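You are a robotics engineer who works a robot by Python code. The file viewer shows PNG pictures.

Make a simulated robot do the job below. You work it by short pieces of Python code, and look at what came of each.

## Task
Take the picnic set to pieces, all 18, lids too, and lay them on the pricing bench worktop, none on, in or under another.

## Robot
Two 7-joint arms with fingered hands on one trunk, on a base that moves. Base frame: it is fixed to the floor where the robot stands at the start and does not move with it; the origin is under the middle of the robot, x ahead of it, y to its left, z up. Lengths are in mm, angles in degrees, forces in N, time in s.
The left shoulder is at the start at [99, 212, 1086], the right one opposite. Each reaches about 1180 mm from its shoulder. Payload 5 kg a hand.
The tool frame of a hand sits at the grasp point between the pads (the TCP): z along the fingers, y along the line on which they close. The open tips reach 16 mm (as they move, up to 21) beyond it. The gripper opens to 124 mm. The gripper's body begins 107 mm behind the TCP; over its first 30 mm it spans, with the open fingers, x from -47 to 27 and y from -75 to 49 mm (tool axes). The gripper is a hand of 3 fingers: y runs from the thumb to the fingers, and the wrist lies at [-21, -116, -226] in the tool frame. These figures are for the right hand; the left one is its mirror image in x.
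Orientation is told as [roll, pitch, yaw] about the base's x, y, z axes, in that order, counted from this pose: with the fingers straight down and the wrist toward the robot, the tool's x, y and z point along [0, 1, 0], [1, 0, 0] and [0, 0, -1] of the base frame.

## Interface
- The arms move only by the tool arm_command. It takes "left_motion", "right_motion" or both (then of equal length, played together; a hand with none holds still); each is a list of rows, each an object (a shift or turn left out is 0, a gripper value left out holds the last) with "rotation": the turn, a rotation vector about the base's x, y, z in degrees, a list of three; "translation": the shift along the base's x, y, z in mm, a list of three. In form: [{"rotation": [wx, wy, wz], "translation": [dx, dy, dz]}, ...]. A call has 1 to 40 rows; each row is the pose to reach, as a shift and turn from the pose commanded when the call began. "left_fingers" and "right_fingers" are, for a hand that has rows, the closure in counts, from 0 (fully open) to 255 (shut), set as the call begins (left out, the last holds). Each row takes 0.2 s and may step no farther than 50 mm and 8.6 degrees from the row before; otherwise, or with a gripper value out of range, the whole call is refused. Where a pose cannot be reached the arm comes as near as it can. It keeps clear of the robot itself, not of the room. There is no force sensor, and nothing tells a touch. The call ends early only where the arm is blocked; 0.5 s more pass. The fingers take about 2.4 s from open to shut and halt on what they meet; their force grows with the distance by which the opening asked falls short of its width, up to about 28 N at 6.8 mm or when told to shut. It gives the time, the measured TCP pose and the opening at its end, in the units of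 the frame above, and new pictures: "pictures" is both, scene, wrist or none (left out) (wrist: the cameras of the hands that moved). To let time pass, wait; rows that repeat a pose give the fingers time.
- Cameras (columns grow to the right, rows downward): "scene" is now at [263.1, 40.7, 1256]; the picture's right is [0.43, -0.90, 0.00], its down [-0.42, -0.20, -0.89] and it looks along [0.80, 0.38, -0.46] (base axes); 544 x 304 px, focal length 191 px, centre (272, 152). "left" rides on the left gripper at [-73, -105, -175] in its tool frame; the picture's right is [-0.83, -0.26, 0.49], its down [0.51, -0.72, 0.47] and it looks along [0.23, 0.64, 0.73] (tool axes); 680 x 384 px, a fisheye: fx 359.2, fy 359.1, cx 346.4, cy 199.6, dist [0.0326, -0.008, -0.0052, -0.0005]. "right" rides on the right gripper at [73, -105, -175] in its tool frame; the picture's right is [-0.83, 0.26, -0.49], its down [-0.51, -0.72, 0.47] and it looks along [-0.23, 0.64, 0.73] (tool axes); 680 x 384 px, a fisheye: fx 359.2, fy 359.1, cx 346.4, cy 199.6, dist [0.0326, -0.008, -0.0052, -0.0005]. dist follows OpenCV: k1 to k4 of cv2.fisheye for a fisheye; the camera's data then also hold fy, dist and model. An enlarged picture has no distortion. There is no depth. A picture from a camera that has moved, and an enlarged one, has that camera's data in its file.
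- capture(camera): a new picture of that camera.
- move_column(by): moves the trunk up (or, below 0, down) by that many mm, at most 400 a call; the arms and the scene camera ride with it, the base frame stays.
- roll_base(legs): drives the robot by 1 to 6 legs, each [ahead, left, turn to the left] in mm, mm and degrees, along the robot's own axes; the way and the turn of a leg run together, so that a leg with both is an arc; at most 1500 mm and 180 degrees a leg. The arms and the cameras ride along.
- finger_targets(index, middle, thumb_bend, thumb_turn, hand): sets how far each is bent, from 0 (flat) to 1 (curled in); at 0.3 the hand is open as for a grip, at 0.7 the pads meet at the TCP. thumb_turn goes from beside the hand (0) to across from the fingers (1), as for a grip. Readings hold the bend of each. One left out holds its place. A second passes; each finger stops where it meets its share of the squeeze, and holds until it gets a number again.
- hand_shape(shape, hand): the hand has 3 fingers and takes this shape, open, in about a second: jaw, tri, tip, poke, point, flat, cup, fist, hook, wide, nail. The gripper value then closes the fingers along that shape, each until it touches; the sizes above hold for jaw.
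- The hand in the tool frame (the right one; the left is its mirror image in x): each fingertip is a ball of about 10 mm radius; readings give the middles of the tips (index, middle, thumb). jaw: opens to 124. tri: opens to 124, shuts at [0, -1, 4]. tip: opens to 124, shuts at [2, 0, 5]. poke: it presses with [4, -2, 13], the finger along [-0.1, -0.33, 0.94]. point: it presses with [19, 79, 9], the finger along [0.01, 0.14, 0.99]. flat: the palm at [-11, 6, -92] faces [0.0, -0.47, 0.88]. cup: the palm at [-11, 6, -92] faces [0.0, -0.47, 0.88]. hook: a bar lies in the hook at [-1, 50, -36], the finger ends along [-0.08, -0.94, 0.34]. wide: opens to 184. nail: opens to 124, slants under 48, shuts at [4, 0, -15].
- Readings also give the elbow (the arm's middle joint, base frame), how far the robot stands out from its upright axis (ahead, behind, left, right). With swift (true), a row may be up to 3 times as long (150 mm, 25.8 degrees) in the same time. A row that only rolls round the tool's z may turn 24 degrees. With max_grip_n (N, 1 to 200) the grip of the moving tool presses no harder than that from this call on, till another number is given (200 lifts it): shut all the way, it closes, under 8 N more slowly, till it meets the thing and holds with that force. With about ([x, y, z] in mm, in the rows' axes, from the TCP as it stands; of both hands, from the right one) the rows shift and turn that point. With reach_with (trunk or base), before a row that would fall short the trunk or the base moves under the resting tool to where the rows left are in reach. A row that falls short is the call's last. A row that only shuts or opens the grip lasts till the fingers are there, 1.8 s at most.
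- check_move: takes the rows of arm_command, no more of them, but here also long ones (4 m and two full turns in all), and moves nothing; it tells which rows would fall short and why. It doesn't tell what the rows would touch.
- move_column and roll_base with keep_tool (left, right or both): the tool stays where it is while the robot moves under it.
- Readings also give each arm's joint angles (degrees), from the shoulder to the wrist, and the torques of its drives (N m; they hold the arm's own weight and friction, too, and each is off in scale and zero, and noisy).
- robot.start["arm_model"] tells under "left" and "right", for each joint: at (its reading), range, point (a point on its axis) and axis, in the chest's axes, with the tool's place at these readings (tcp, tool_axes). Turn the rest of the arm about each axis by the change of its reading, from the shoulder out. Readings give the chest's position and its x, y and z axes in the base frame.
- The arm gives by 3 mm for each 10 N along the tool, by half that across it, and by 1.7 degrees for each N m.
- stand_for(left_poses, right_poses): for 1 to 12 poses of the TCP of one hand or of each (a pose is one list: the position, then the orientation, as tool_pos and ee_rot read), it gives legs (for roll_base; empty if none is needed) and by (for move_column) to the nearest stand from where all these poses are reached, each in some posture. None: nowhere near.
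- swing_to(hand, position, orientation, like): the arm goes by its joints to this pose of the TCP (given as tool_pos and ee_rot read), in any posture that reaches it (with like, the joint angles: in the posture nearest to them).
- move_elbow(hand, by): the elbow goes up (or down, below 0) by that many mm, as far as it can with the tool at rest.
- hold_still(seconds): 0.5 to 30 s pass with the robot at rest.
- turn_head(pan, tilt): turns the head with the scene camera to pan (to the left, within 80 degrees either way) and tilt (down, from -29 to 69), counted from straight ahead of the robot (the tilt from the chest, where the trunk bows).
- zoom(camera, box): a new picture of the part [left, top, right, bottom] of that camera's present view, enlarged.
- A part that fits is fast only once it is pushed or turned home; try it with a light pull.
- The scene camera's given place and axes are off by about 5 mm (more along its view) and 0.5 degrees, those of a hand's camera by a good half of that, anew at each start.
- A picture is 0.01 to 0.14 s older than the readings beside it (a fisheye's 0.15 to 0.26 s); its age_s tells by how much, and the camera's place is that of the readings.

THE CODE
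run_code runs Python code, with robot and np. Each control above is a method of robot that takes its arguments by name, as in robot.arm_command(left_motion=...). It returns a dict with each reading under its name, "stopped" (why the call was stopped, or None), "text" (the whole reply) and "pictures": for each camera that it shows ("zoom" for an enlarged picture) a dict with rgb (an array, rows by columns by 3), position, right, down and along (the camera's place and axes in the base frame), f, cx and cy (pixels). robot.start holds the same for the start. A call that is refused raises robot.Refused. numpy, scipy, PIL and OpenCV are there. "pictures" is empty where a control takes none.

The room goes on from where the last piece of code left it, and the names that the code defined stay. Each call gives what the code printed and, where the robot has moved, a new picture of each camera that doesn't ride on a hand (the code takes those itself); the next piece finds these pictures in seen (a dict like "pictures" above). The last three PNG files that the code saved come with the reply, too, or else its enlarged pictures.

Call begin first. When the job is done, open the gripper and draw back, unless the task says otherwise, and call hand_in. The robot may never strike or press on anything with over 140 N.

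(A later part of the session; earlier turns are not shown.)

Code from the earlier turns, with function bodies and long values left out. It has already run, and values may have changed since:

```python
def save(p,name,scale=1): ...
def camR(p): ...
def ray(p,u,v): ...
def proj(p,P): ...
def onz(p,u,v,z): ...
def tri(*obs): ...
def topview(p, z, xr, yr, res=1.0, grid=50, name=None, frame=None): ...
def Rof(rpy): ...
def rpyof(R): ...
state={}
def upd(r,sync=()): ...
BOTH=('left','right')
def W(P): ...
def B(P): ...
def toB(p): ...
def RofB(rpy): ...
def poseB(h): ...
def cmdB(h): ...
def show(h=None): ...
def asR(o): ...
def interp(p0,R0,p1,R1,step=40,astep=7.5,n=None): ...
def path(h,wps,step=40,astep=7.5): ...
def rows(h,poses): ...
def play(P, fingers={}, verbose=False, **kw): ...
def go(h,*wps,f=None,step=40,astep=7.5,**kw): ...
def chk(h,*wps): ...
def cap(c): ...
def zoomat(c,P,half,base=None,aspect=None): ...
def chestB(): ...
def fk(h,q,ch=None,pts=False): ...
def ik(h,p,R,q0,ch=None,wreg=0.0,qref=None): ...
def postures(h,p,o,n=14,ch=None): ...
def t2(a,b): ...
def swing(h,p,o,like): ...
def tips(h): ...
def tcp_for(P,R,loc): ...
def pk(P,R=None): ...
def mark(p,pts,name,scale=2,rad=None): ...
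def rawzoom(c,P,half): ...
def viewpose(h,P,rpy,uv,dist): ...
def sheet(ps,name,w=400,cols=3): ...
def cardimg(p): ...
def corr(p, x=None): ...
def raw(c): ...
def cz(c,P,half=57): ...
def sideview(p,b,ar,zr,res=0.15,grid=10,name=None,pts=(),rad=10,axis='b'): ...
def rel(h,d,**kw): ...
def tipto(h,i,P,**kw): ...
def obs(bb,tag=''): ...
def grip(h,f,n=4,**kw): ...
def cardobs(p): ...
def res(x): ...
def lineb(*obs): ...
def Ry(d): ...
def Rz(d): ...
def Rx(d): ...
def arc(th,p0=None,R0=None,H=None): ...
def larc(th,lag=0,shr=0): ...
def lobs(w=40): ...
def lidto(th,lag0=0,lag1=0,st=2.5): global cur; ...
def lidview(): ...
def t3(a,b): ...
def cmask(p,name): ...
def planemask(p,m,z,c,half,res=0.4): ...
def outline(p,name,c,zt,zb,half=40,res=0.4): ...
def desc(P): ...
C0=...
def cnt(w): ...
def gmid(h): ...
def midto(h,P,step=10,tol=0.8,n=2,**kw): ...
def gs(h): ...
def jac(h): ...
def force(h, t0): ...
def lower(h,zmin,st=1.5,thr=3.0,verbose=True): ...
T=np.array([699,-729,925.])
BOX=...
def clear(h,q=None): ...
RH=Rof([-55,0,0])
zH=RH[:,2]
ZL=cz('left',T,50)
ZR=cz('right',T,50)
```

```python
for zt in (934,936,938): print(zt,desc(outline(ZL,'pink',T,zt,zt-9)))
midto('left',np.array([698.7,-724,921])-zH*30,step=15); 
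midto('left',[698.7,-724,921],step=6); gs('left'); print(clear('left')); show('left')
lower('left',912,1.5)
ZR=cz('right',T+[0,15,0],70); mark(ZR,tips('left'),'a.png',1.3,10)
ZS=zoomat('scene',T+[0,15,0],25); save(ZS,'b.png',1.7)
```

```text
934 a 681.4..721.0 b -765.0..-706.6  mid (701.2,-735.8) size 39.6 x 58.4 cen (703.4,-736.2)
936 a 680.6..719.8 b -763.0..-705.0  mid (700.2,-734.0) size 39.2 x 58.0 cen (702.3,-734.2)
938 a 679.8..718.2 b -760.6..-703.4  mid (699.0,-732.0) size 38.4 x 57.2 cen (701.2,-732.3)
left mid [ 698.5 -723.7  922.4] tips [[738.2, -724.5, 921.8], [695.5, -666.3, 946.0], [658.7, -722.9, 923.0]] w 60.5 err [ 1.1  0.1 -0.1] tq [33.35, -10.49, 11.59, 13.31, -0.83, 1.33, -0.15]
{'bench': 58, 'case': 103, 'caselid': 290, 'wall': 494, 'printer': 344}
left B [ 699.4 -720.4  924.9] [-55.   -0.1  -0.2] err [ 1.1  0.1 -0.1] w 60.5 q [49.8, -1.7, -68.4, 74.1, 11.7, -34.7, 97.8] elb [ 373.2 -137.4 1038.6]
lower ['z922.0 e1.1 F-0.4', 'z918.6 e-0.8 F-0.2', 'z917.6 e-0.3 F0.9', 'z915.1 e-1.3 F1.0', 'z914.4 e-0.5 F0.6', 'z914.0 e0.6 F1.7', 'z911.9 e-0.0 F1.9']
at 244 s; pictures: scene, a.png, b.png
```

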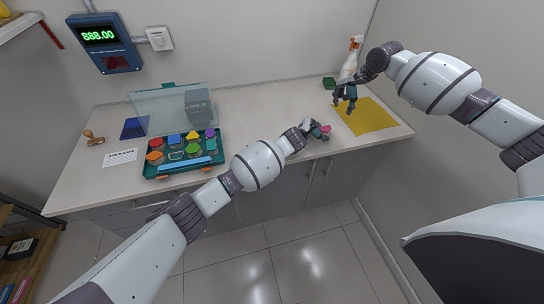

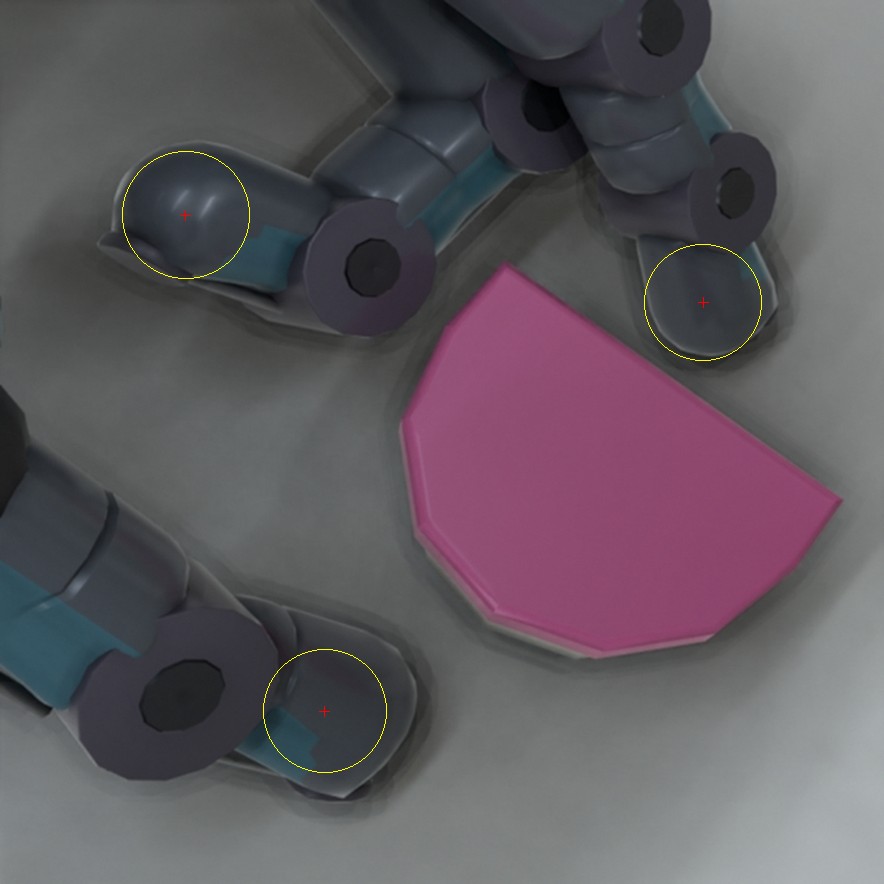

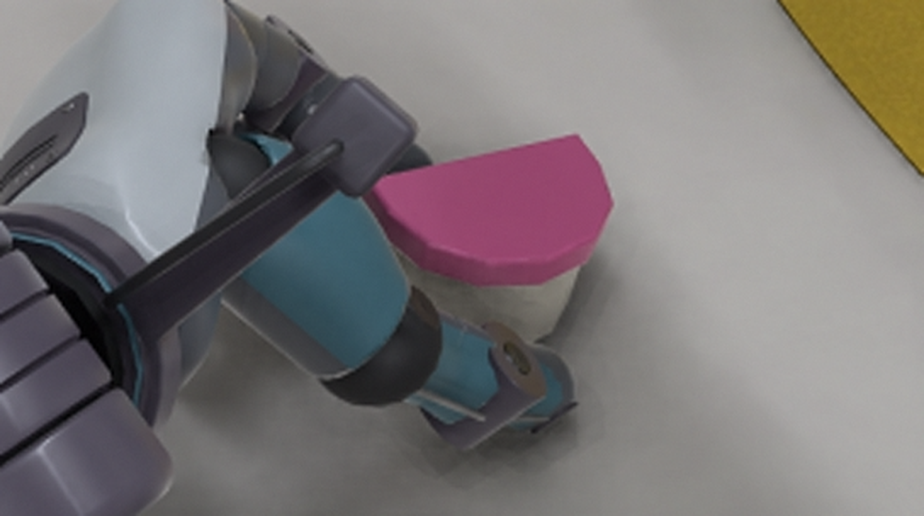

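```python
rel('left',[0,0,1],step=2)
grip('left',255,3,max_grip_n=15); gs('left')
ZR=cz('right',T+[0,15,0],70); P=outline(ZR,'pink',T,936,927); print(desc(P))
RL_=Rof([25,0,0]); zL=RL_[:,2]
G=np.array([(P[:,0].min()+P[:,0].max())/2,(P[:,1].min()+P[:,1].max())/2-4,933.5])
wp=[(G-zL*80,RL_),(G-zL*35,RL_,10)]
r=chk('right',*wp,(G-zL*4.5,RL_))
if 'every row' in r['text']:
    go('right',*wp,f=cnt(52),step=20); gs('right'); show('right')
    ZL=cz('left',T+[0,0,10],70); ZS=zoomat('scene',T+[0,0,60],50); mark(ZL,tips('right'),'a.png',1.3,10); save(ZS,'b.png',1.7)
```

```text
left mid [ 698.1 -725.2  913.9] tips [[721.8, -727.0, 914.2], [696.0, -659.0, 944.8], [674.3, -723.4, 913.6]] w 28.0 err [ 1.5 -0.9 -0.3] tq [33.56, -10.53, 10.69, 12.91, -0.88, 1.28, -0.2]
a 678.6..718.2 b -760.6..-701.0  mid (698.4,-730.8) size 39.6 x 59.6 cen (700.7,-731.1)
every row is in reach
right fingertips at the last pose, as now bent (base frame): [[913.0, -502.0, 932.0], [882.0, -551.0, 983.0], [836.0, -525.0, 933.0]]
right mid [ 699.5 -747.4  959.6] tips [[735.9, -747.0, 958.7], [695.5, -785.0, 1009.9], [663.1, -747.7, 960.4]] w 51.9 err [ 1.5 -0.2 -1.7] tq [34.52, 38.42, 14.51, 3.6, 0.01, 1.28, 0.3]
right B [ 699.9 -749.8  963.5] [24.7  0.2  0. ] err [ 1.5 -0.2 -1.7] w 51.9 q [36.9, 69.8, -40.9, 92.7, 86.1, -40.5, 17.2] elb [ 158.8 -948.9 1232.1]
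at 250 s; pictures: scene, a.png, b.png
```

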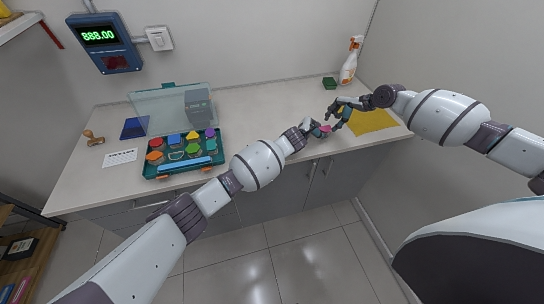

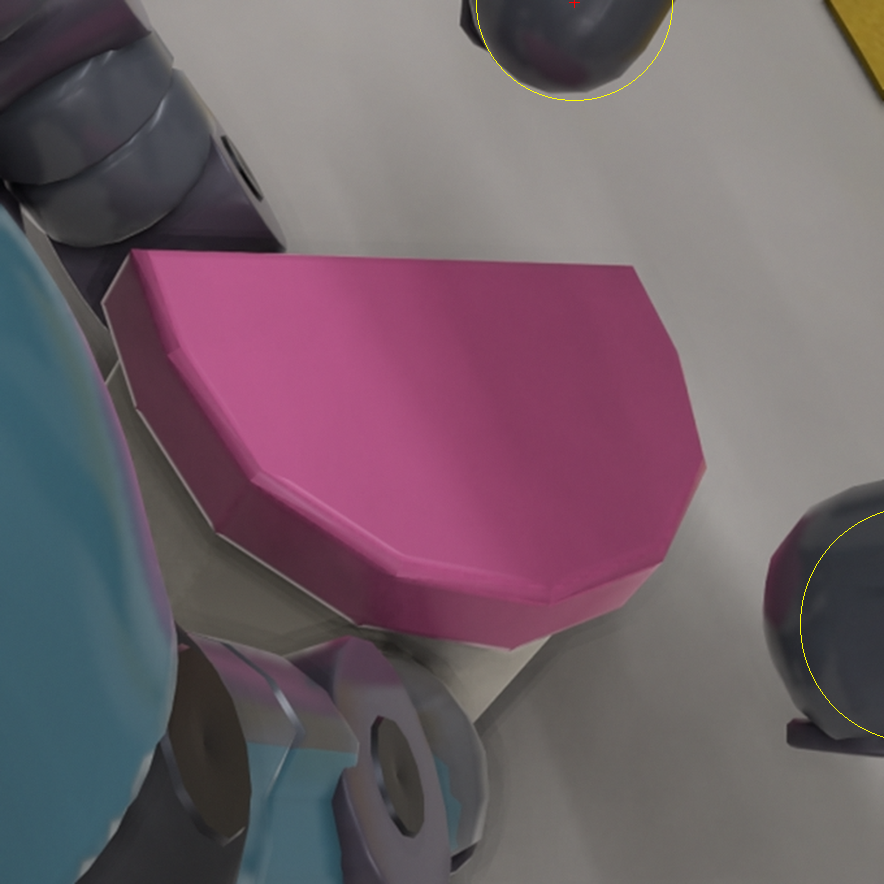

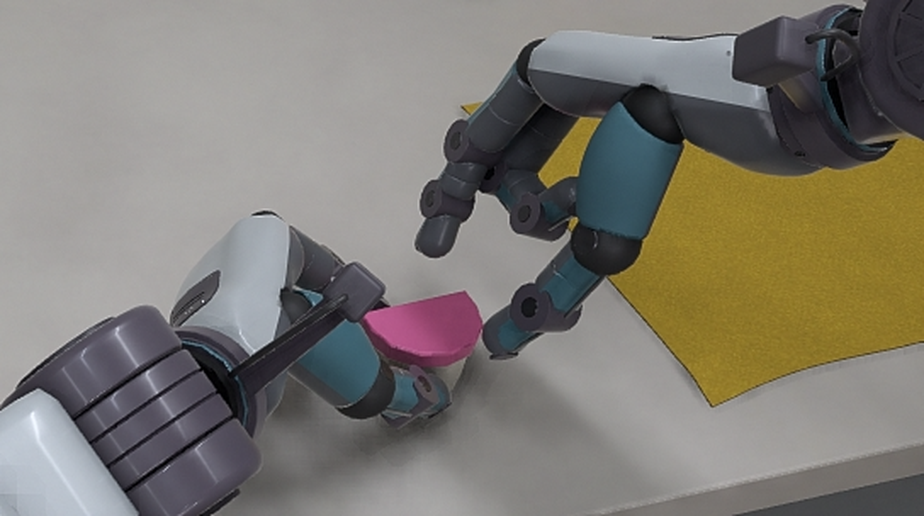

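```python
G[2]=934.5
midto('right',G,step=5); gs('right'); gs('left')
Za=cz('left',T+[0,0,10],75)
grip('right',255,3,max_grip_n=15); gs('right')
Zb=cz('left',T+[0,0,10],75); Zc=zoomat('scene',T+[0,0,10],22)
sheet([Za,Zb],'a.png',680,2); save(Zc,'b.png',1.7)
```

```text
right mid [ 698.6 -734.4  934.8] tips [[735.0, -734.0, 933.9], [694.5, -772.1, 985.0], [662.2, -734.8, 935.6]] w 51.9 err [ 1.7  0.2 -1.5] tq [34.42, 38.56, 14.24, 3.66, -0.21, 1.4, 0.36]
left mid [ 698.2 -726.   914.2] tips [[721.9, -727.2, 914.3], [697.7, -656.9, 946.0], [674.5, -724.8, 914.1]] w 28.0 err [ 1.6 -1.  -0.2] tq [33.67, -10.58, 11.3, 12.79, -0.83, 1.4, -0.18]
right mid [ 697.2 -734.3  935.4] tips [[724.2, -732.7, 934.1], [695.1, -775.6, 996.3], [670.2, -735.9, 936.7]] w 31.4 err [ 1.8 -0.1 -1.3] tq [33.82, 37.41, 13.93, 4.49, 0.09, 1.16, 0.37]
at 254 s; pictures: scene, a.png, b.png
```

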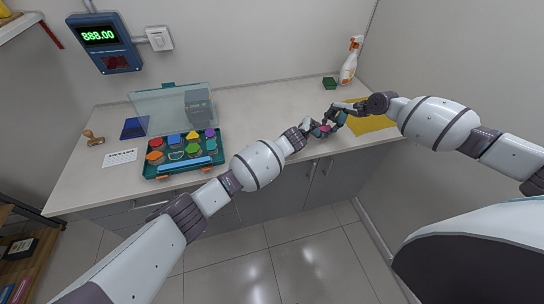

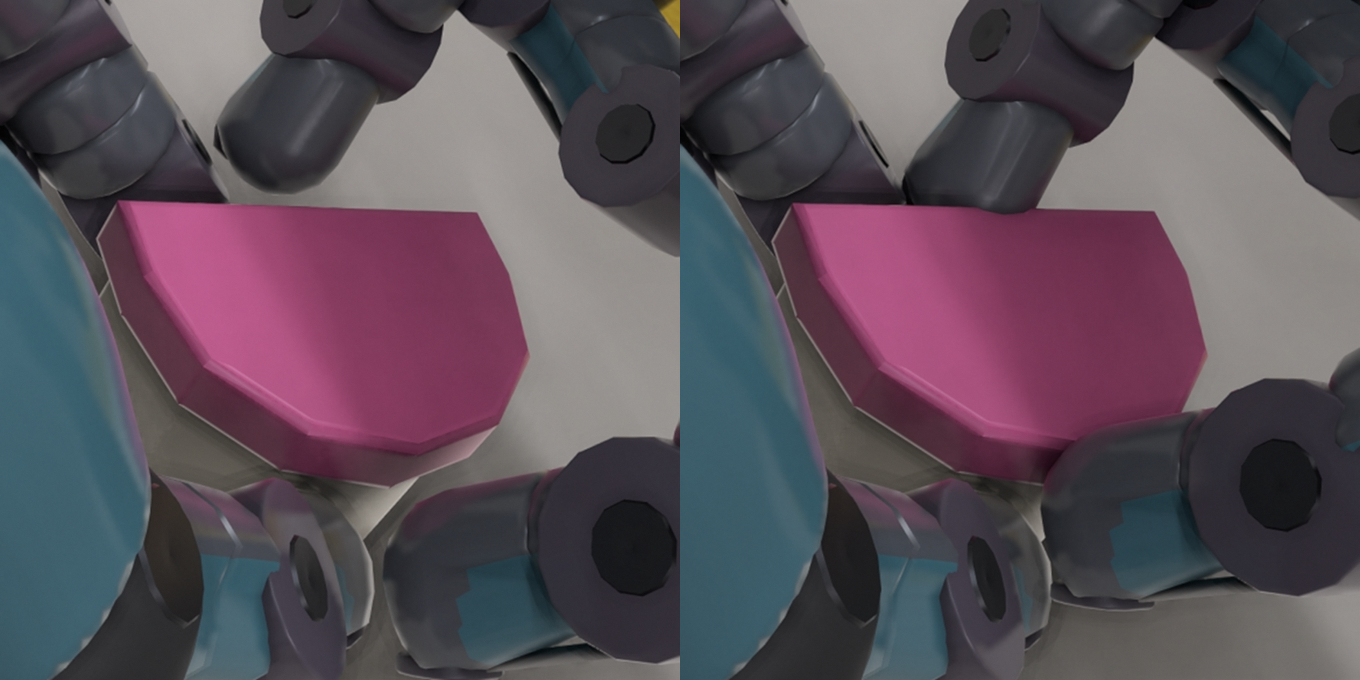

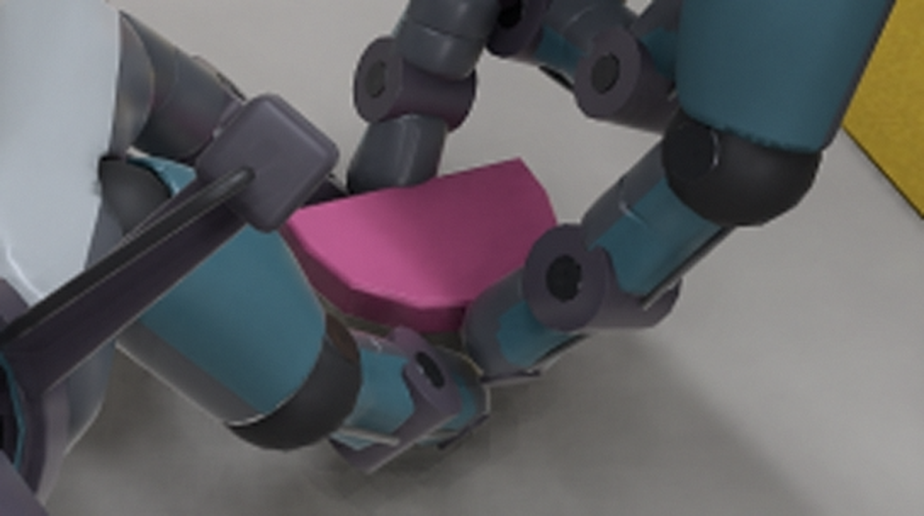

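```python
t0=np.array(state['right_joint torques']); t0l=np.array(state['left_joint torques']); ims=[]
for i in range(6):
    rel('right',[0,0,2.5],step=1.3)
    print('R',gmid('right'),state['right_width'],force('right',t0),'L',gmid('left'),state['left_width'],force('left',t0l))
    if i in (1,3,5): ims.append(cz('left',T+[0,0,10],75))
sheet(ims,'a.png',500,3)
```

```text
R [ 697.9 -733.9  937. ] 31.0 [ 0.5  1.4 -3.7] L [ 697.3 -724.8  914.8] 27.8 [-0.3 -0.9  3.2]
R [ 696.3 -733.9  938. ] 30.5 [ 0.6  0.9 -5.4] L [ 697.  -724.8  916.1] 27.3 [ 0.2 -1.5  5.1]
R [ 697.2 -733.2  942.8] 30.6 [-0.3  1.1 -0.9] L [ 698.6 -724.4  913.5] 27.1 [ 0.7 -1.   1.1]
R [ 696.5 -732.9  944.9] 30.6 [-0.9  1.5 -0.8] L [ 698.7 -724.7  913.8] 27.1 [ 1.6 -2.   0.1]
R [ 696.8 -733.4  947.2] 30.5 [-0.2  1.6 -1.8] L [ 698.6 -724.7  913.7] 27.1 [ 1.3 -1.6  0.7]
R [ 697.7 -732.7  949.9] 30.4 [-0.8  1.4 -1.1] L [ 698.7 -724.6  913.6] 27.1 [ 2.3 -3.3 -0.5]
at 258 s; pictures: scene, a.png
```

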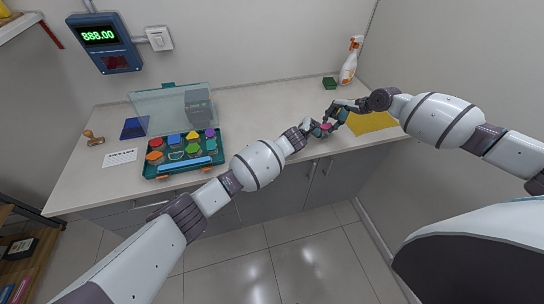

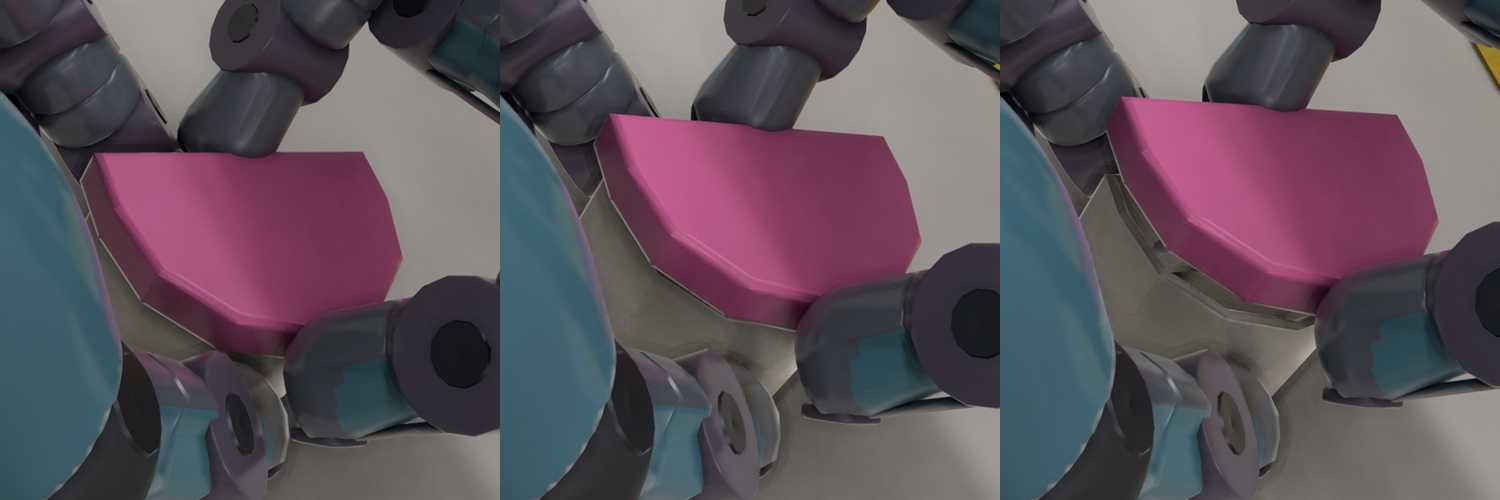

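```python
rel('right',[0,-10,45],step=10)
Za=cz('left',T+[0,0,0],75)
grip('left',cnt(56),4); gs('left')
rel('left',-zH*25+[0,0,3],step=6); rel('left',-zH*75,step=20)
Zb=cz('left',T+[0,0,0],60)
m=gmid('right'); Zc=cz('left',m,55); Zc=sideview(Zc,m[1],(m[0]-50,m[0]+50),(m[2]-50,m[2]+50),0.15,10,None,tips('right'))
sheet([Za,Zb,Zc],'a.png',500,3)
chk('right',([890,-735,1000],RL_),([890,-735,918],RL_),([965,-735,918],RL_))
```

```text
left mid [ 699.4 -724.6  912.8] tips [[737.5, -725.7, 912.9], [695.7, -666.8, 937.6], [661.2, -723.5, 912.8]] w 55.0 err [ 1.8 -0.4  0. ] tq [33.5, -10.7, 11.29, 12.48, -0.8, 1.26, -0.24]
every row is in reach
right fingertips at the last pose, as now bent (base frame): [[1154.0, -429.0, 912.0], [1140.0, -480.0, 976.0], [1103.0, -445.0, 914.0]]
at 265 s; pictures: scene, a.png
```

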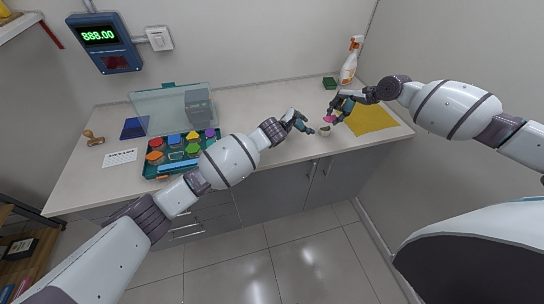

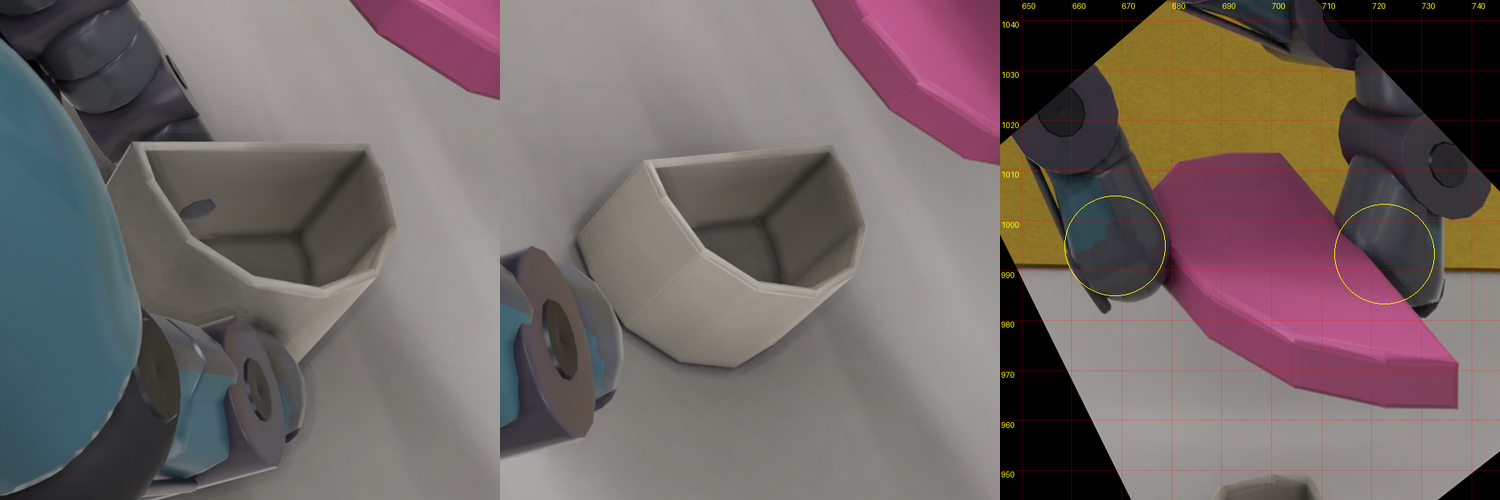

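```python
go('right',([965,-737,990],RL_),step=25); show('right'); print(clear('right'))
midto('right',[965,-735,922],step=10,n=1); lower('right',911,1.5); gs('right')
m=gmid('right'); Za=cz('left',m,35)
grip('right',cnt(50),4)
rel('right',[0,-5,40],step=8); Zb=cz('left',m,35); Zc=cz('right',m,60)
sheet([Za,Zb,Zc],'a.png',500,3)
```

```text
right B [ 966.2 -735.7  987.5] [24.7  0.2  0. ] err [ 1.2  1.3 -2.5] w 29.9 q [70.6, 33.8, -42.5, 33.6, 82.7, -55.6, -10.4] elb [ 421.2 -753.3 1222.1]
{'bench': 165, 'case': 519, 'caselid': 486, 'wall': 249, 'printer': 514}
lower ['z921.7 e1.8 F-2.0', 'z919.3 e0.9 F-0.7', 'z918.3 e1.4 F-1.5', 'z917.3 e1.9 F-0.5', 'z916.0 e2.1 F-0.9', 'z913.8 e1.4 F-0.9', 'z912.8 e1.9 F-0.4', 'z912.5 e3.1 F0.7', 'z912.4 e4.5 F3.7']
right mid [ 964.9 -736.1  912.4] tips [[991.9, -735.5, 911.7], [964.7, -781.5, 975.9], [938.0, -736.7, 913.1]] w 29.9 err [1.2 0.5 1.7] tq [60.83, 8.36, 1.96, 6.54, 0.25, 0.53, 0.21]
at 280 s; pictures: scene, a.png
```

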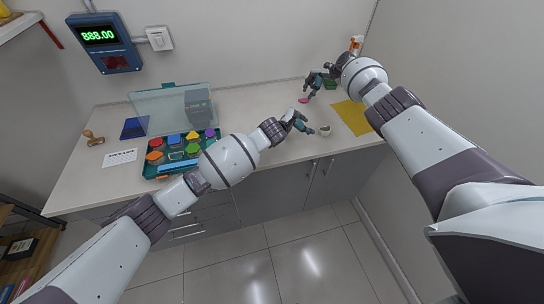

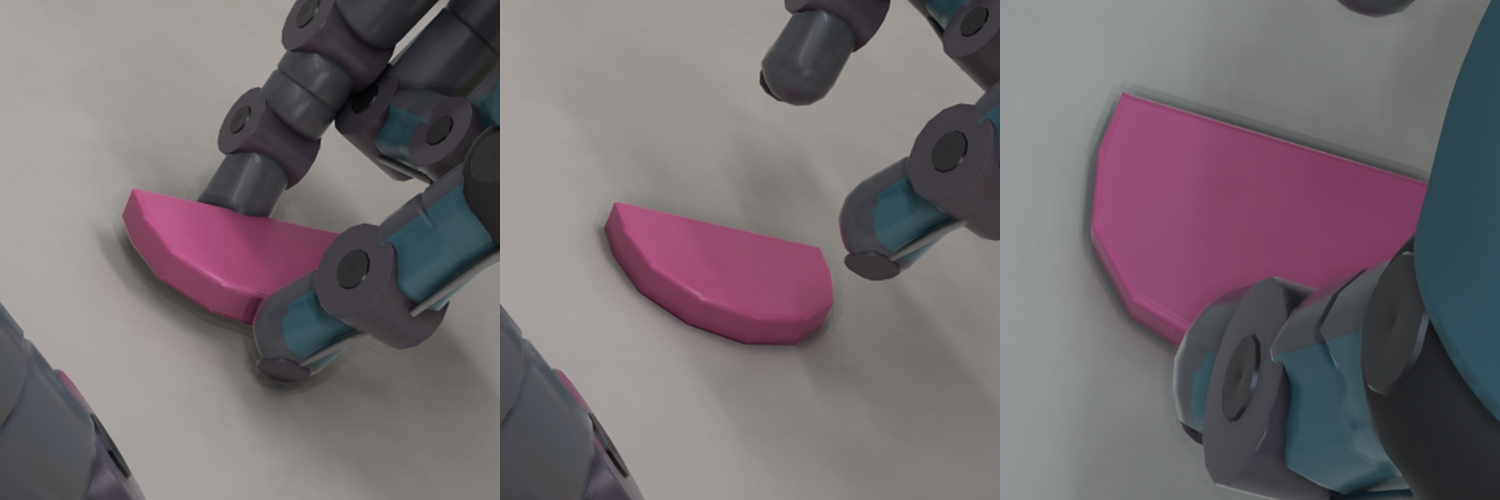

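```python
def parkL():
    ok=go('left',([680,-450,1090],[-30,0,-5]),([680,-100,1120],[-10,-5,-25]),([700,250,1090],[0,-15,-45]),step=45); return ok
parkL(); show('left'); print(clear('left'))
go('right',([800,-600,1060],[10,0,0]),([740,-290,1090],[0,10,10]),step=45); show('right'); print(clear('right'))
upd(robot.hand_shape(shape='tri',hand='right')); upd(robot.turn_head(pan=5,tilt=45))
ZA=cz('right',[750,-105,940],140); ZB=cz('left',[750,-105,940],110)
C0.pop('pink',None)
for nm,c in C0.items():
    if nm!='teal':
        for p in (ZA,ZB): print(nm,p['cam'],desc(outline(p,nm,c,947.5,938.5)))
topview(ZA,947.5,(630,850),(-270,60),0.3,20,'a.png')
```

```text
left B [ 700.9  250.5 1090.8] [ -0.  -15.  -44.8] err [0.9 0.5 0.8] w 55.0 q [64.1, 78.1, -62.8, 82.7, 127.5, -49.8, -59.9] elb [ 155.6  374.3 1325. ]
{'bench': 268, 'case': 315, 'caselid': 272, 'wall': 997, 'printer': 447}
right B [ 741.1 -290.9 1087.2] [-0.2  9.9 10. ] err [ 1.1 -0.9 -2.8] w 50.5 q [73.0, 26.2, -64.1, 97.7, 48.5, -90.0, 50.6] elb [ 450.8 -693.4 1216.1]
{'bench': 278, 'case': 235, 'caselid': 97, 'wall': 393, 'printer': 221}
red right a 766.6..820.6 b -19.4..32.2  mid (793.6,6.4) size 54.0 x 51.6 cen (794.1,6.5)
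red left a 766.6..818.2 b -21.8..31.0  mid (792.4,4.6) size 51.6 x 52.8 cen (792.4,4.7)
blue right a 765.0..817.8 b -90.7..-38.3  mid (791.4,-64.5) size 52.8 x 52.4 cen (791.5,-64.6)
blue left a 764.2..817.8 b -99.5..-44.3  mid (791.0,-71.9) size 53.6 x 55.2 cen (791.5,-73.1)
yellow right a 774.6..822.6 b -168.4..-113.6  mid (798.6,-141.0) size 48.0 x 54.8 cen (794.8,-141.2)
yellow left a 771.4..819.0 b -170.0..-114.8  mid (795.2,-142.4) size 47.6 x 55.2 cen (791.4,-142.2)
purple right a 766.2..824.2 b -235.4..-194.2  mid (795.2,-214.8) size 58.0 x 41.2 cen (795.3,-215.1)
purple left a 764.2..820.6 b -231.4..-195.8  mid (792.4,-213.6) size 56.4 x 35.6 cen (791.9,-214.1)
orange right a 694.1..741.7 b -24.0..36.8  mid (717.9,6.4) size 47.6 x 60.8 cen (718.3,6.6)
orange left a 694.1..740.5 b -25.6..36.4  mid (717.3,5.4) size 46.4 x 62.0 cen (717.1,5.1)
green right a 693.3..744.5 b -169.8..-111.4  mid (718.9,-140.6) size 51.2 x 58.4 cen (718.8,-141.0)
green left a 691.7..742.5 b -170.2..-112.6  mid (717.1,-141.4) size 50.8 x 57.6 cen (717.0,-141.5)
at 293 s; pictures: scene, a.png
```

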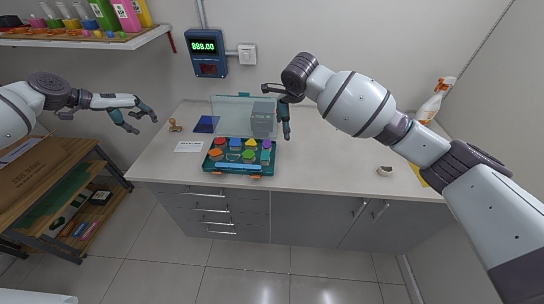

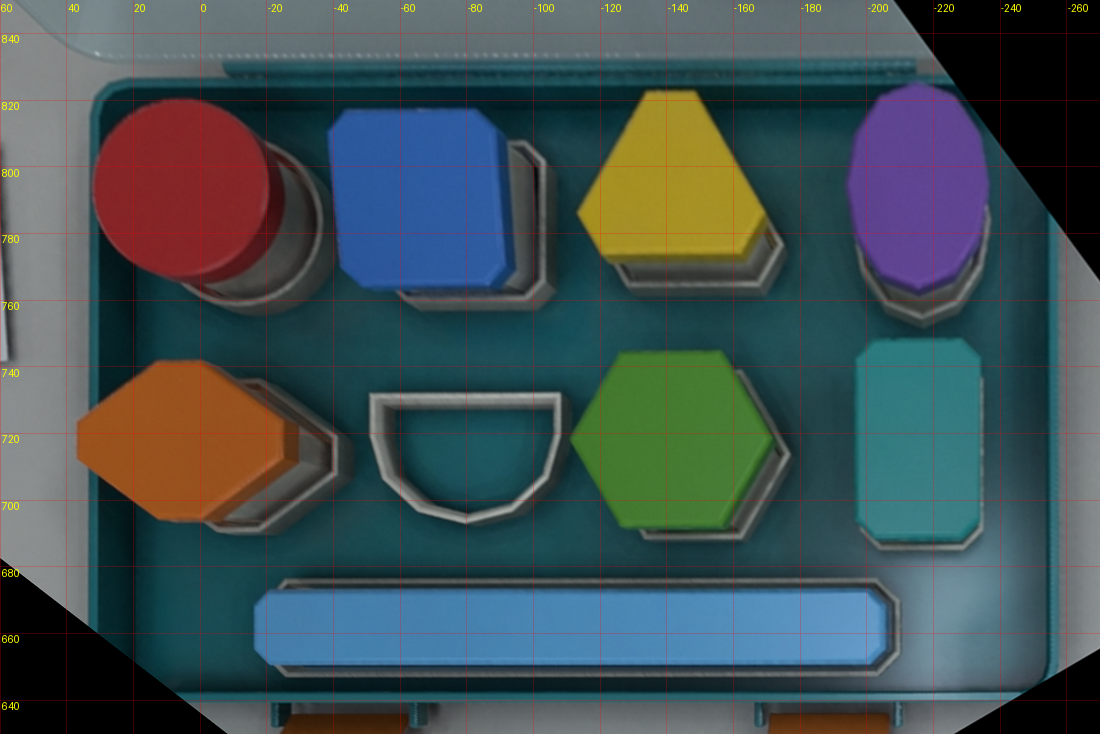

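```python
Za=cz('left',[793,-67,940],40); Zb=cz('right',[793,-67,940],45); Zc=zoomat('scene',[793,-67,940],22)
sheet([sideview(Za,-43,(745,845),(900,990),0.15,10),Zb],'a.png',666,2); save(Zc,'b.png',1.6)
```

```text
at 297 s; pictures: a.png, b.png
```

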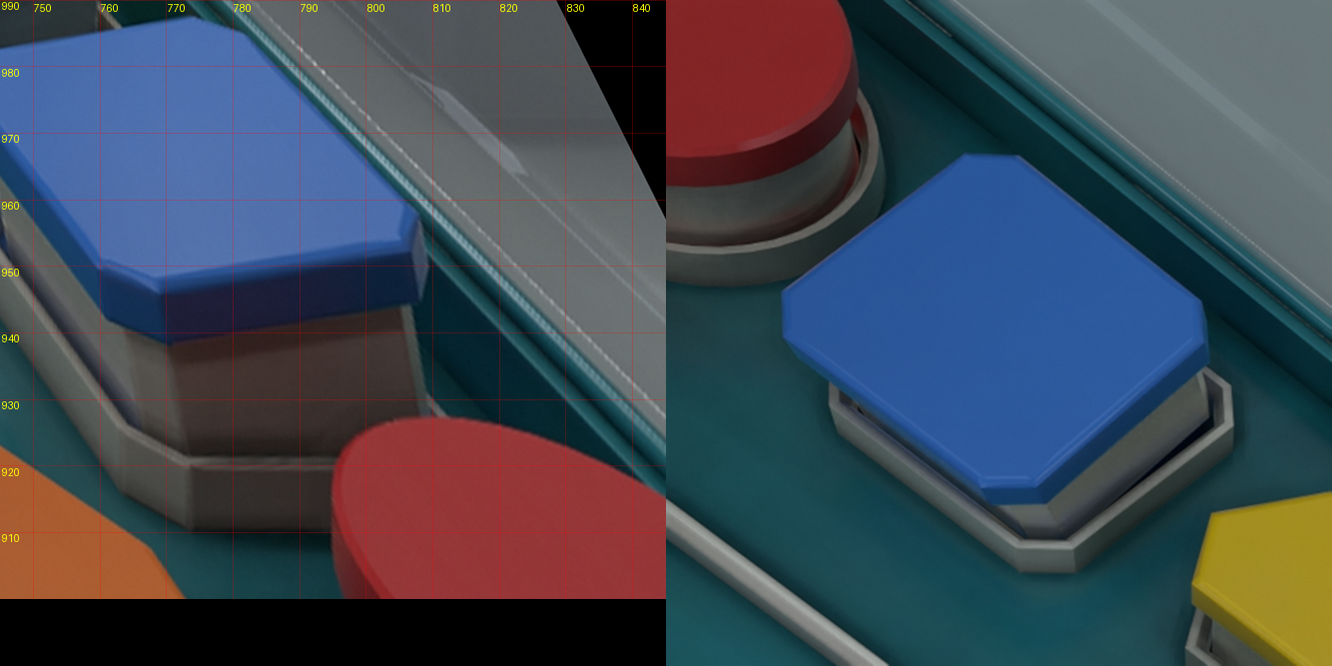

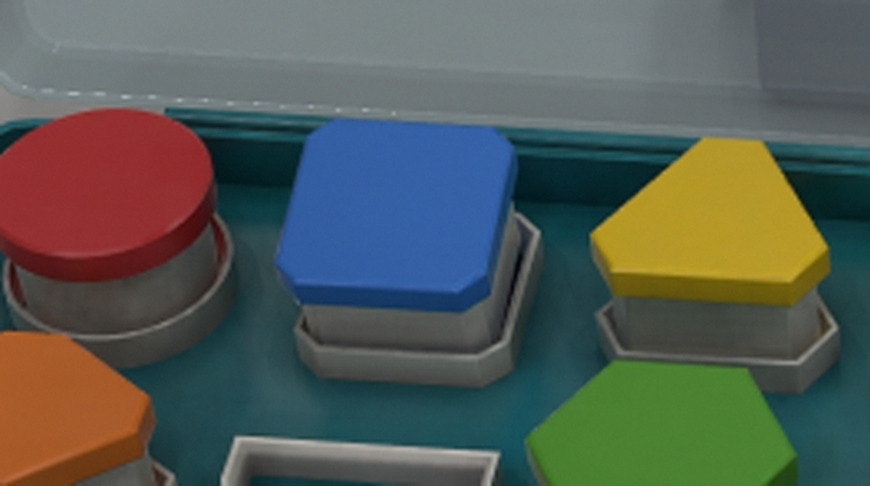

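```python
def pick(c,o,w,zb=946,hov=1010,fN=8,look=True):
    R=asR(o); c=np.array([c[0],c[1],zb]); z=R[:,2]
    p,_=cmdB('right')
    ok=go('right',([p[0],p[1],max(p[2],hov)],None),(c-z*(hov-zb),R),f=cnt(w+9),step=40)
    if not ok: return False
    midto('right',c-z*22,step=15); t0=np.array(state['right_joint torques'])
    midto('right',c,step=5); gs('right'); print('F',force('right',t0),clear('right'))
    return True
pick((787.5,-67.5),[0,-9,0],50.5,949.8)
Za=cz('left',[790,-67,945],45); Zb=cz('right',[790,-67,945],75); sheet([Za,Zb],'a.png',600,2)
```

```text
right mid [787.9 -67.6 948.7] tips [[827.9, -56.0, 954.3], [827.4, -79.9, 954.1], [748.1, -67.2, 943.2]] w 59.5 err [ 1.6  0.2 -2.6] tq [57.43, -13.39, 12.58, 5.73, -1.85, 0.59, 0.37]
F [ 0.5 -0.1 -0.8] {'bench': 139, 'case': 90, 'caselid': 59, 'wall': 574, 'printer': 125}
at 307 s; pictures: scene, a.png
```

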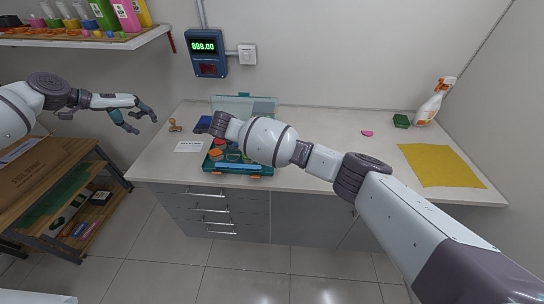

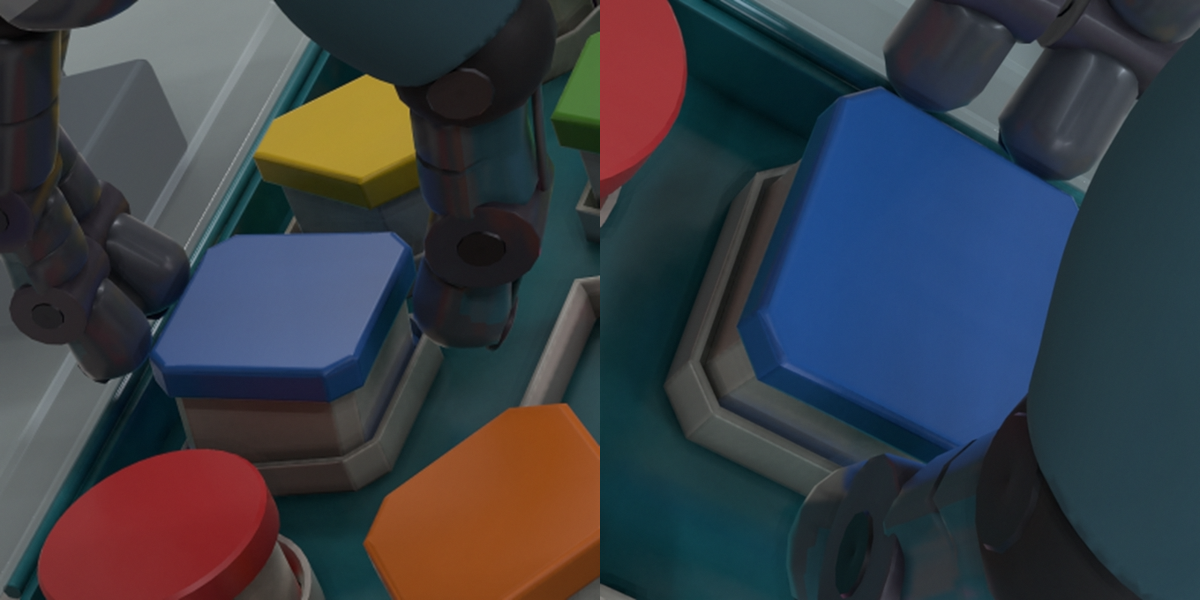

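```python
grip('right',255,3,max_grip_n=8); gs('right'); t0=np.array(state['right_joint torques'])
p,R=cmdB('right'); piv=np.array([793,-67.5,916.])
go('right',*[(piv+Ry(t)@(p-piv)+[0,0,t*0.6],Ry(t)@R) for t in (1.5,3,4.5,6,7.5,9)]); print(force('right',t0))
Za=cz('left',[790,-67,945],45)
rel('right',[0,0,16],step=3); gs('right'); print(force('right',t0))
Zb=cz('left',[790,-67,945],45); sheet([Za,Zb],'a.png',600,2)
```

```text
right mid [788.5 -67.6 949.2] tips [[820.9, -56.3, 953.4], [821.5, -79.3, 953.7], [755.7, -67.4, 944.7]] w 46.3 err [ 1.6  0.2 -2.5] tq [56.24, -13.45, 11.52, 5.85, -1.78, 0.69, 0.52]
[ 1.   0.8 -2.4]
right mid [793.4 -68.2 971.3] tips [[825.9, -56.9, 969.7], [827.4, -79.8, 970.3], [760.2, -68.0, 972.5]] w 44.8 err [ 1.5 -0.3 -2.7] tq [58.93, -13.67, 11.76, 5.81, -1.63, 0.8, 0.39]
[ 1.1  0.2 -2.2]
at 312 s; pictures: scene, a.png
```

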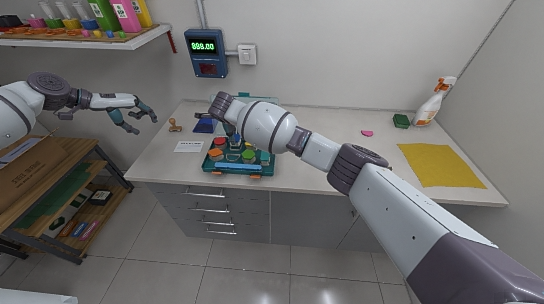

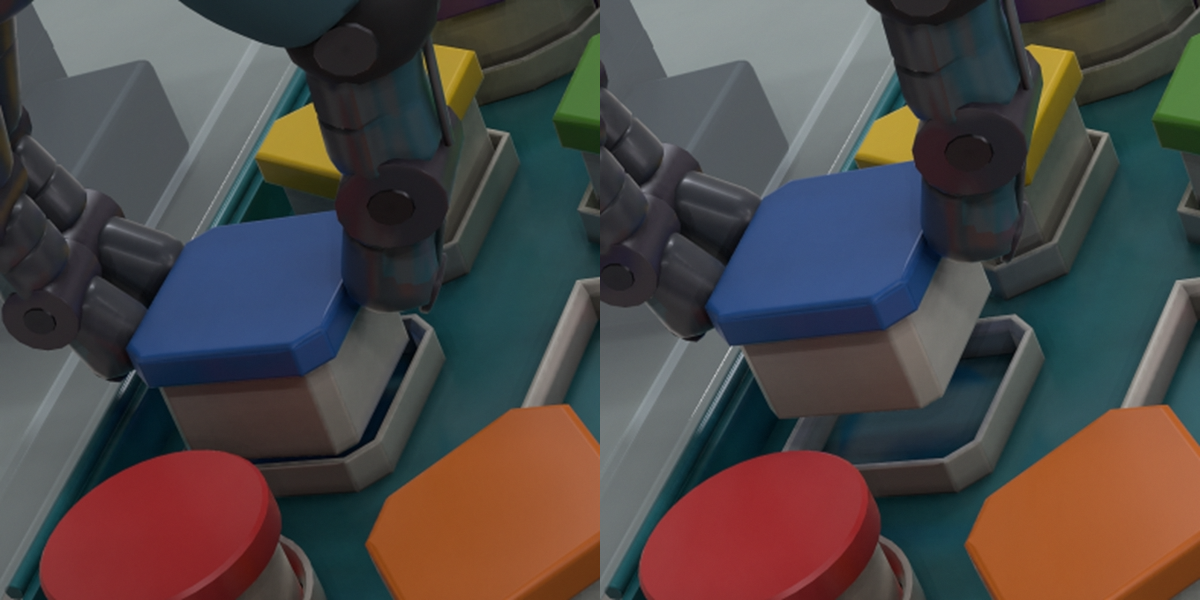

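```python
def carry(dst,o=(0,0,0),w=50):
    R=asR(o); p,R0=cmdB('right')
    ok=go('right',([p[0],p[1],1005],None,12),([745,p[1]-30,1020],None,25),([745,min(-340,p[1]-60),1020],None,35),([dst[0],dst[1],1000],R,35))
    if not ok: return False
    midto('right',[dst[0],dst[1],943],step=12,n=1); lower('right',929,1.5); gs('right'); print(clear('right'))
    return True
def release(w):
    grip('right',cnt(w+14),4); rel('right',[0,0,45],step=9)
def locate(name,c,yaw=0):
    # right camera looks down on the tub; returns its outline
    go('right',([c[0]+20,c[1]-70,1030],[0,10,10]),step=30)
    Z_=cz('right',[c[0],c[1],930],55); P=outline(Z_,name,c,936,927,42); print(name,desc(P))
    return P,Z_
carry((800,-731)); m=gmid('right'); Za=zoomat('scene',m,22)
release(50); upd(robot.hand_shape(shape='tip',hand='right'))
P,Zb=locate('blue',(800,-731)); sheet([Za,Zb],'a.png',600,2)
```

```text
lower ['z942.5 e1.1 F1.3', 'z939.2 e-0.1 F-0.3', 'z937.1 e-0.7 F1.0', 'z936.4 e0.4 F1.4', 'z935.4 e0.9 F2.8', 'z934.2 e1.2 F3.5']
right mid [ 799.  -728.9  934.2] tips [[832.0, -717.6, 933.6], [833.5, -740.5, 934.1], [765.2, -728.8, 934.5]] w 43.6 err [ 0.9  0.9 -0.5] tq [42.92, 22.26, 13.34, 3.58, -0.75, 0.97, 0.45]
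{'bench': 129, 'case': 437, 'caselid': 425, 'wall': 186, 'printer': 458}
blue a 774.0..823.6 b -752.6..-703.0  mid (798.8,-727.8) size 49.6 x 49.6 cen (798.7,-727.7)
at 329 s; pictures: scene, a.png
```

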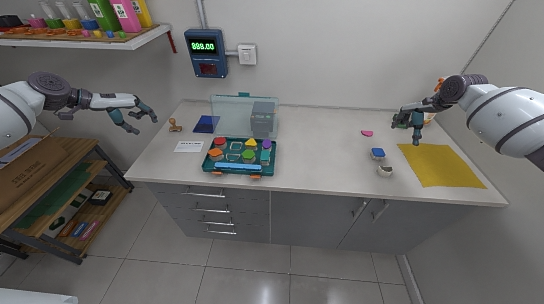

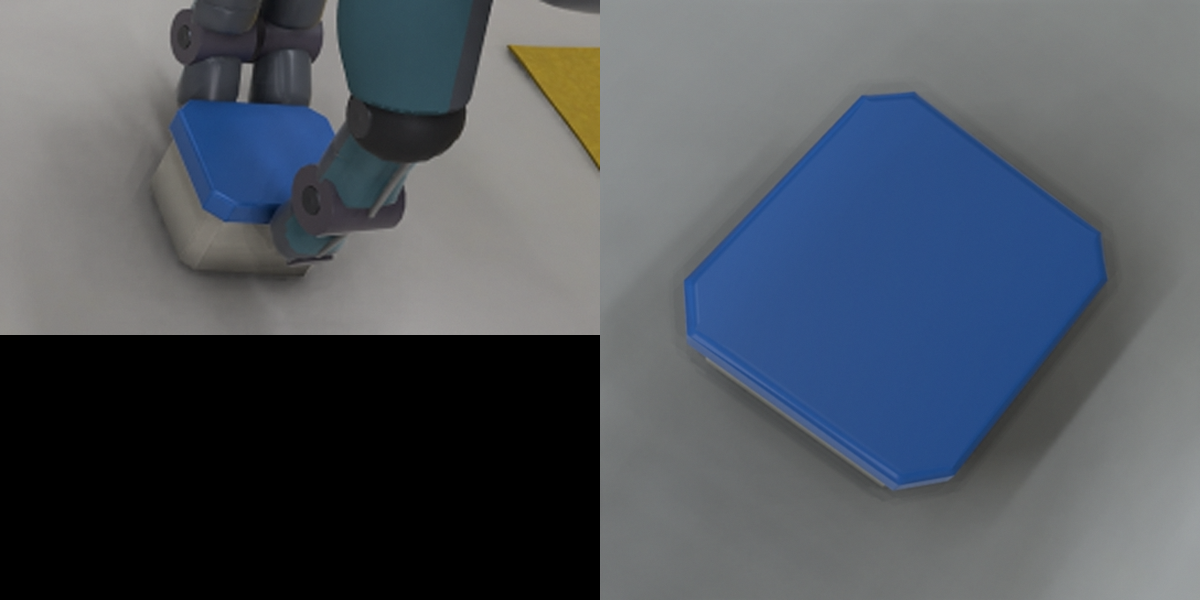

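```python
def mid2(P): return np.array([(P[:,0].min()+P[:,0].max())/2,(P[:,1].min()+P[:,1].max())/2])
def hold(c,w,off=6,fN=12):
    H=np.array([c[0],c[1]+off,913.0]); p,_=cmdB('left')
    wp=[]
    if p[1]>-50: wp+=[([680,-50,1120],[-10,-5,-25])]
    if p[1]>-300: wp+=[([690,min(-300,H[1]+170),1090],[-35,0,-5])]
    wp+=[(H-zH*110+[0,0,15],RH)]
    if not go('left',*wp,f=cnt(w+12),step=45): return False
    cl=clear('left'); print(cl)
    if min(cl.values())<35: print('LOW CLEARANCE'); return False
    midto('left',H-zH*35+[0,0,5],step=15); cl=clear('left')
    if min(cl.values())<15: print('LOW CLEARANCE',cl); return False
    midto('left',H+[0,0,4],step=6); t0=np.array(state['left_joint torques'])
    midto('left',H+[0,0,0.5],step=2,n=1); print('F',force('left',t0),clear('left'))
    grip('left',255,3,max_grip_n=fN); gs('left')
    return True
def lidgrip(name,c,w,off=4,fN=12,zb=935.0):
    Z_=cz('right',[c[0],c[1]+10,930],70); P=outline(Z_,name,c,936,927,42); print(name,desc(P)); c2=mid2(P)
    if np.linalg.norm(c2-c)>6: print('MOVED'); return None
    G=np.array([c2[0],c2[1]-off,zb])
    if not go('right',(G-zL*80,RL_),(G-zL*35,RL_,10),f=cnt(w+12),step=20): return None
    midto('right',G-zL*18,step=8); midto('right',G,step=5); gs('right')
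    grip('right',255,3,max_grip_n=fN); gs('right')
    return Z_
c=mid2(P)
if hold(c,49.6):
    Za=lidgrip('blue',c,49.6)
    Zb=cz('left',[c[0],c[1],935],80); Zc=zoomat('scene',[c[0],c[1],935],22); sheet([Za,Zb,Zc],'a.png',500,3)
```

```text
{'bench': 121, 'case': 87, 'caselid': 175, 'wall': 584, 'printer': 241}
F [-0.8  0.2  0.2] {'bench': 47, 'case': 94, 'caselid': 212, 'wall': 496, 'printer': 269}
left mid [ 798.9 -723.1  912.8] tips [[828.4, -724.0, 912.7], [794.4, -657.0, 943.9], [769.5, -722.3, 912.9]] w 38.1 err [ 1.3 -0.  -0.8] tq [39.97, -8.61, 12.3, 7.6, -0.64, 1.27, -0.25]
blue a 773.6..823.6 b -752.2..-702.6  mid (798.6,-727.4) size 50.0 x 49.6 cen (798.6,-727.4)
right mid [ 798.2 -733.9  932.9] tips [[839.8, -733.2, 931.9], [794.8, -771.1, 982.9], [756.5, -734.5, 933.9]] w 62.3 err [ 1.9 -0.2 -2.1] tq [44.6, 28.5, 13.92, 4.07, 0.05, 1.25, 0.33]
right mid [ 798.7 -733.2  933.1] tips [[831.3, -732.5, 932.1], [794.3, -774.8, 989.2], [766.2, -733.9, 934.0]] w 45.1 err [ 2.1 -0.  -2.3] tq [43.89, 29.01, 13.85, 4.45, 0.07, 1.25, 0.45]
at 355 s; pictures: scene, a.png
```

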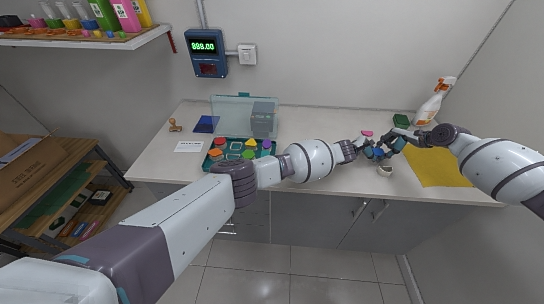

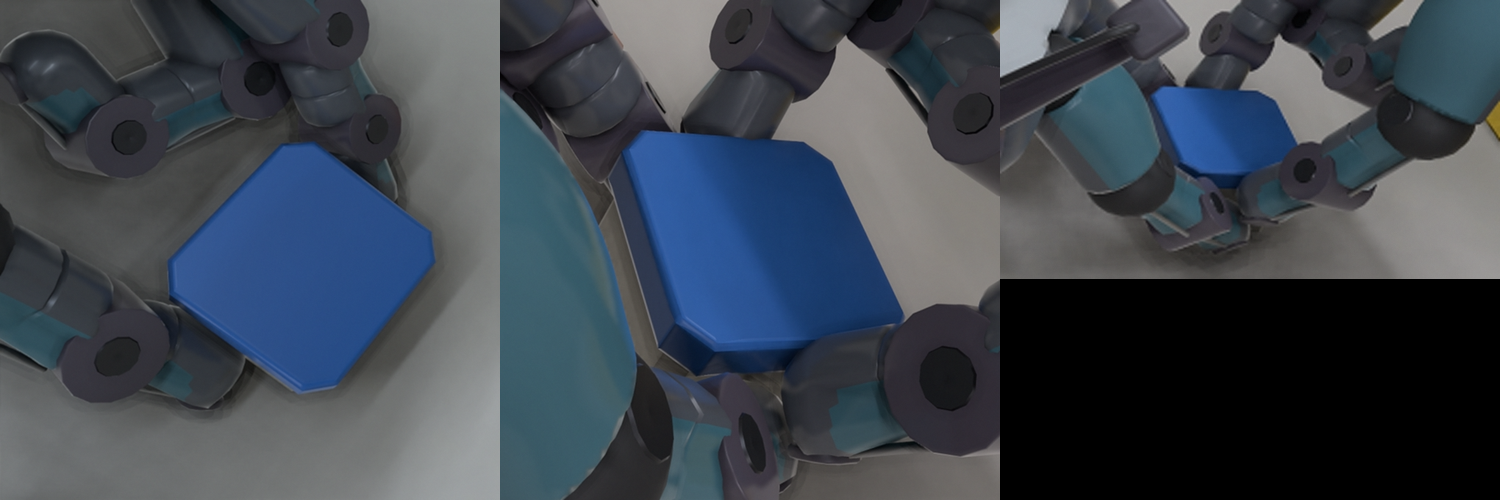

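```python
def pull(c):
    t0=np.array(state['right_joint torques']); l0=gmid('left'); out=[]
    for i in range(6):
        rel('right',[0,0,3],step=1.3)
        out.append('R%.1f w%.0f F%.1f L%.1f'%(gmid('right')[2],state['right_width'],force('right',t0)[2],gmid('left')[2]-l0[2]))
    print(out)
    rel('right',[0,-4,14],step=5)
    return cz('left',[c[0],c[1],940],85)
def unhold(c,w):
    grip('left',cnt(w+12),4)
    rel('left',-zH*25+[0,0,3],step=6); rel('left',-zH*80+[0,0,15],step=20)
    return cz('left',[c[0],c[1],920],55)
def laylid(dst,w):
    p,_=cmdB('right')
    if not go('right',([p[0],p[1],990],None,12),([dst[0],dst[1]-2,990],RL_,25)): return None
    midto('right',[dst[0],dst[1],921],step=10,n=1); lower('right',910.5,1.5); print(clear('right'))
    Za=zoomat('scene',gmid('right'),20)
    grip('right',cnt(w+12),4)
    rel('right',[0,-5,40],step=8); rel('right',[0,0,40],step=20)
    return Za,cz('right',[dst[0],dst[1],905],55)
Za=pull(c); save(Za,'a.png')
```

```text
['R935.4 w44 F-2.7 L2.0', 'R938.2 w44 F-5.9 L2.9', 'R943.3 w43 F0.5 L-0.2', 'R944.8 w43 F0.0 L0.1', 'R948.6 w43 F-0.8 L-0.0', 'R951.0 w43 F-0.8 L-0.2']
at 362 s; pictures: scene, a.png
```

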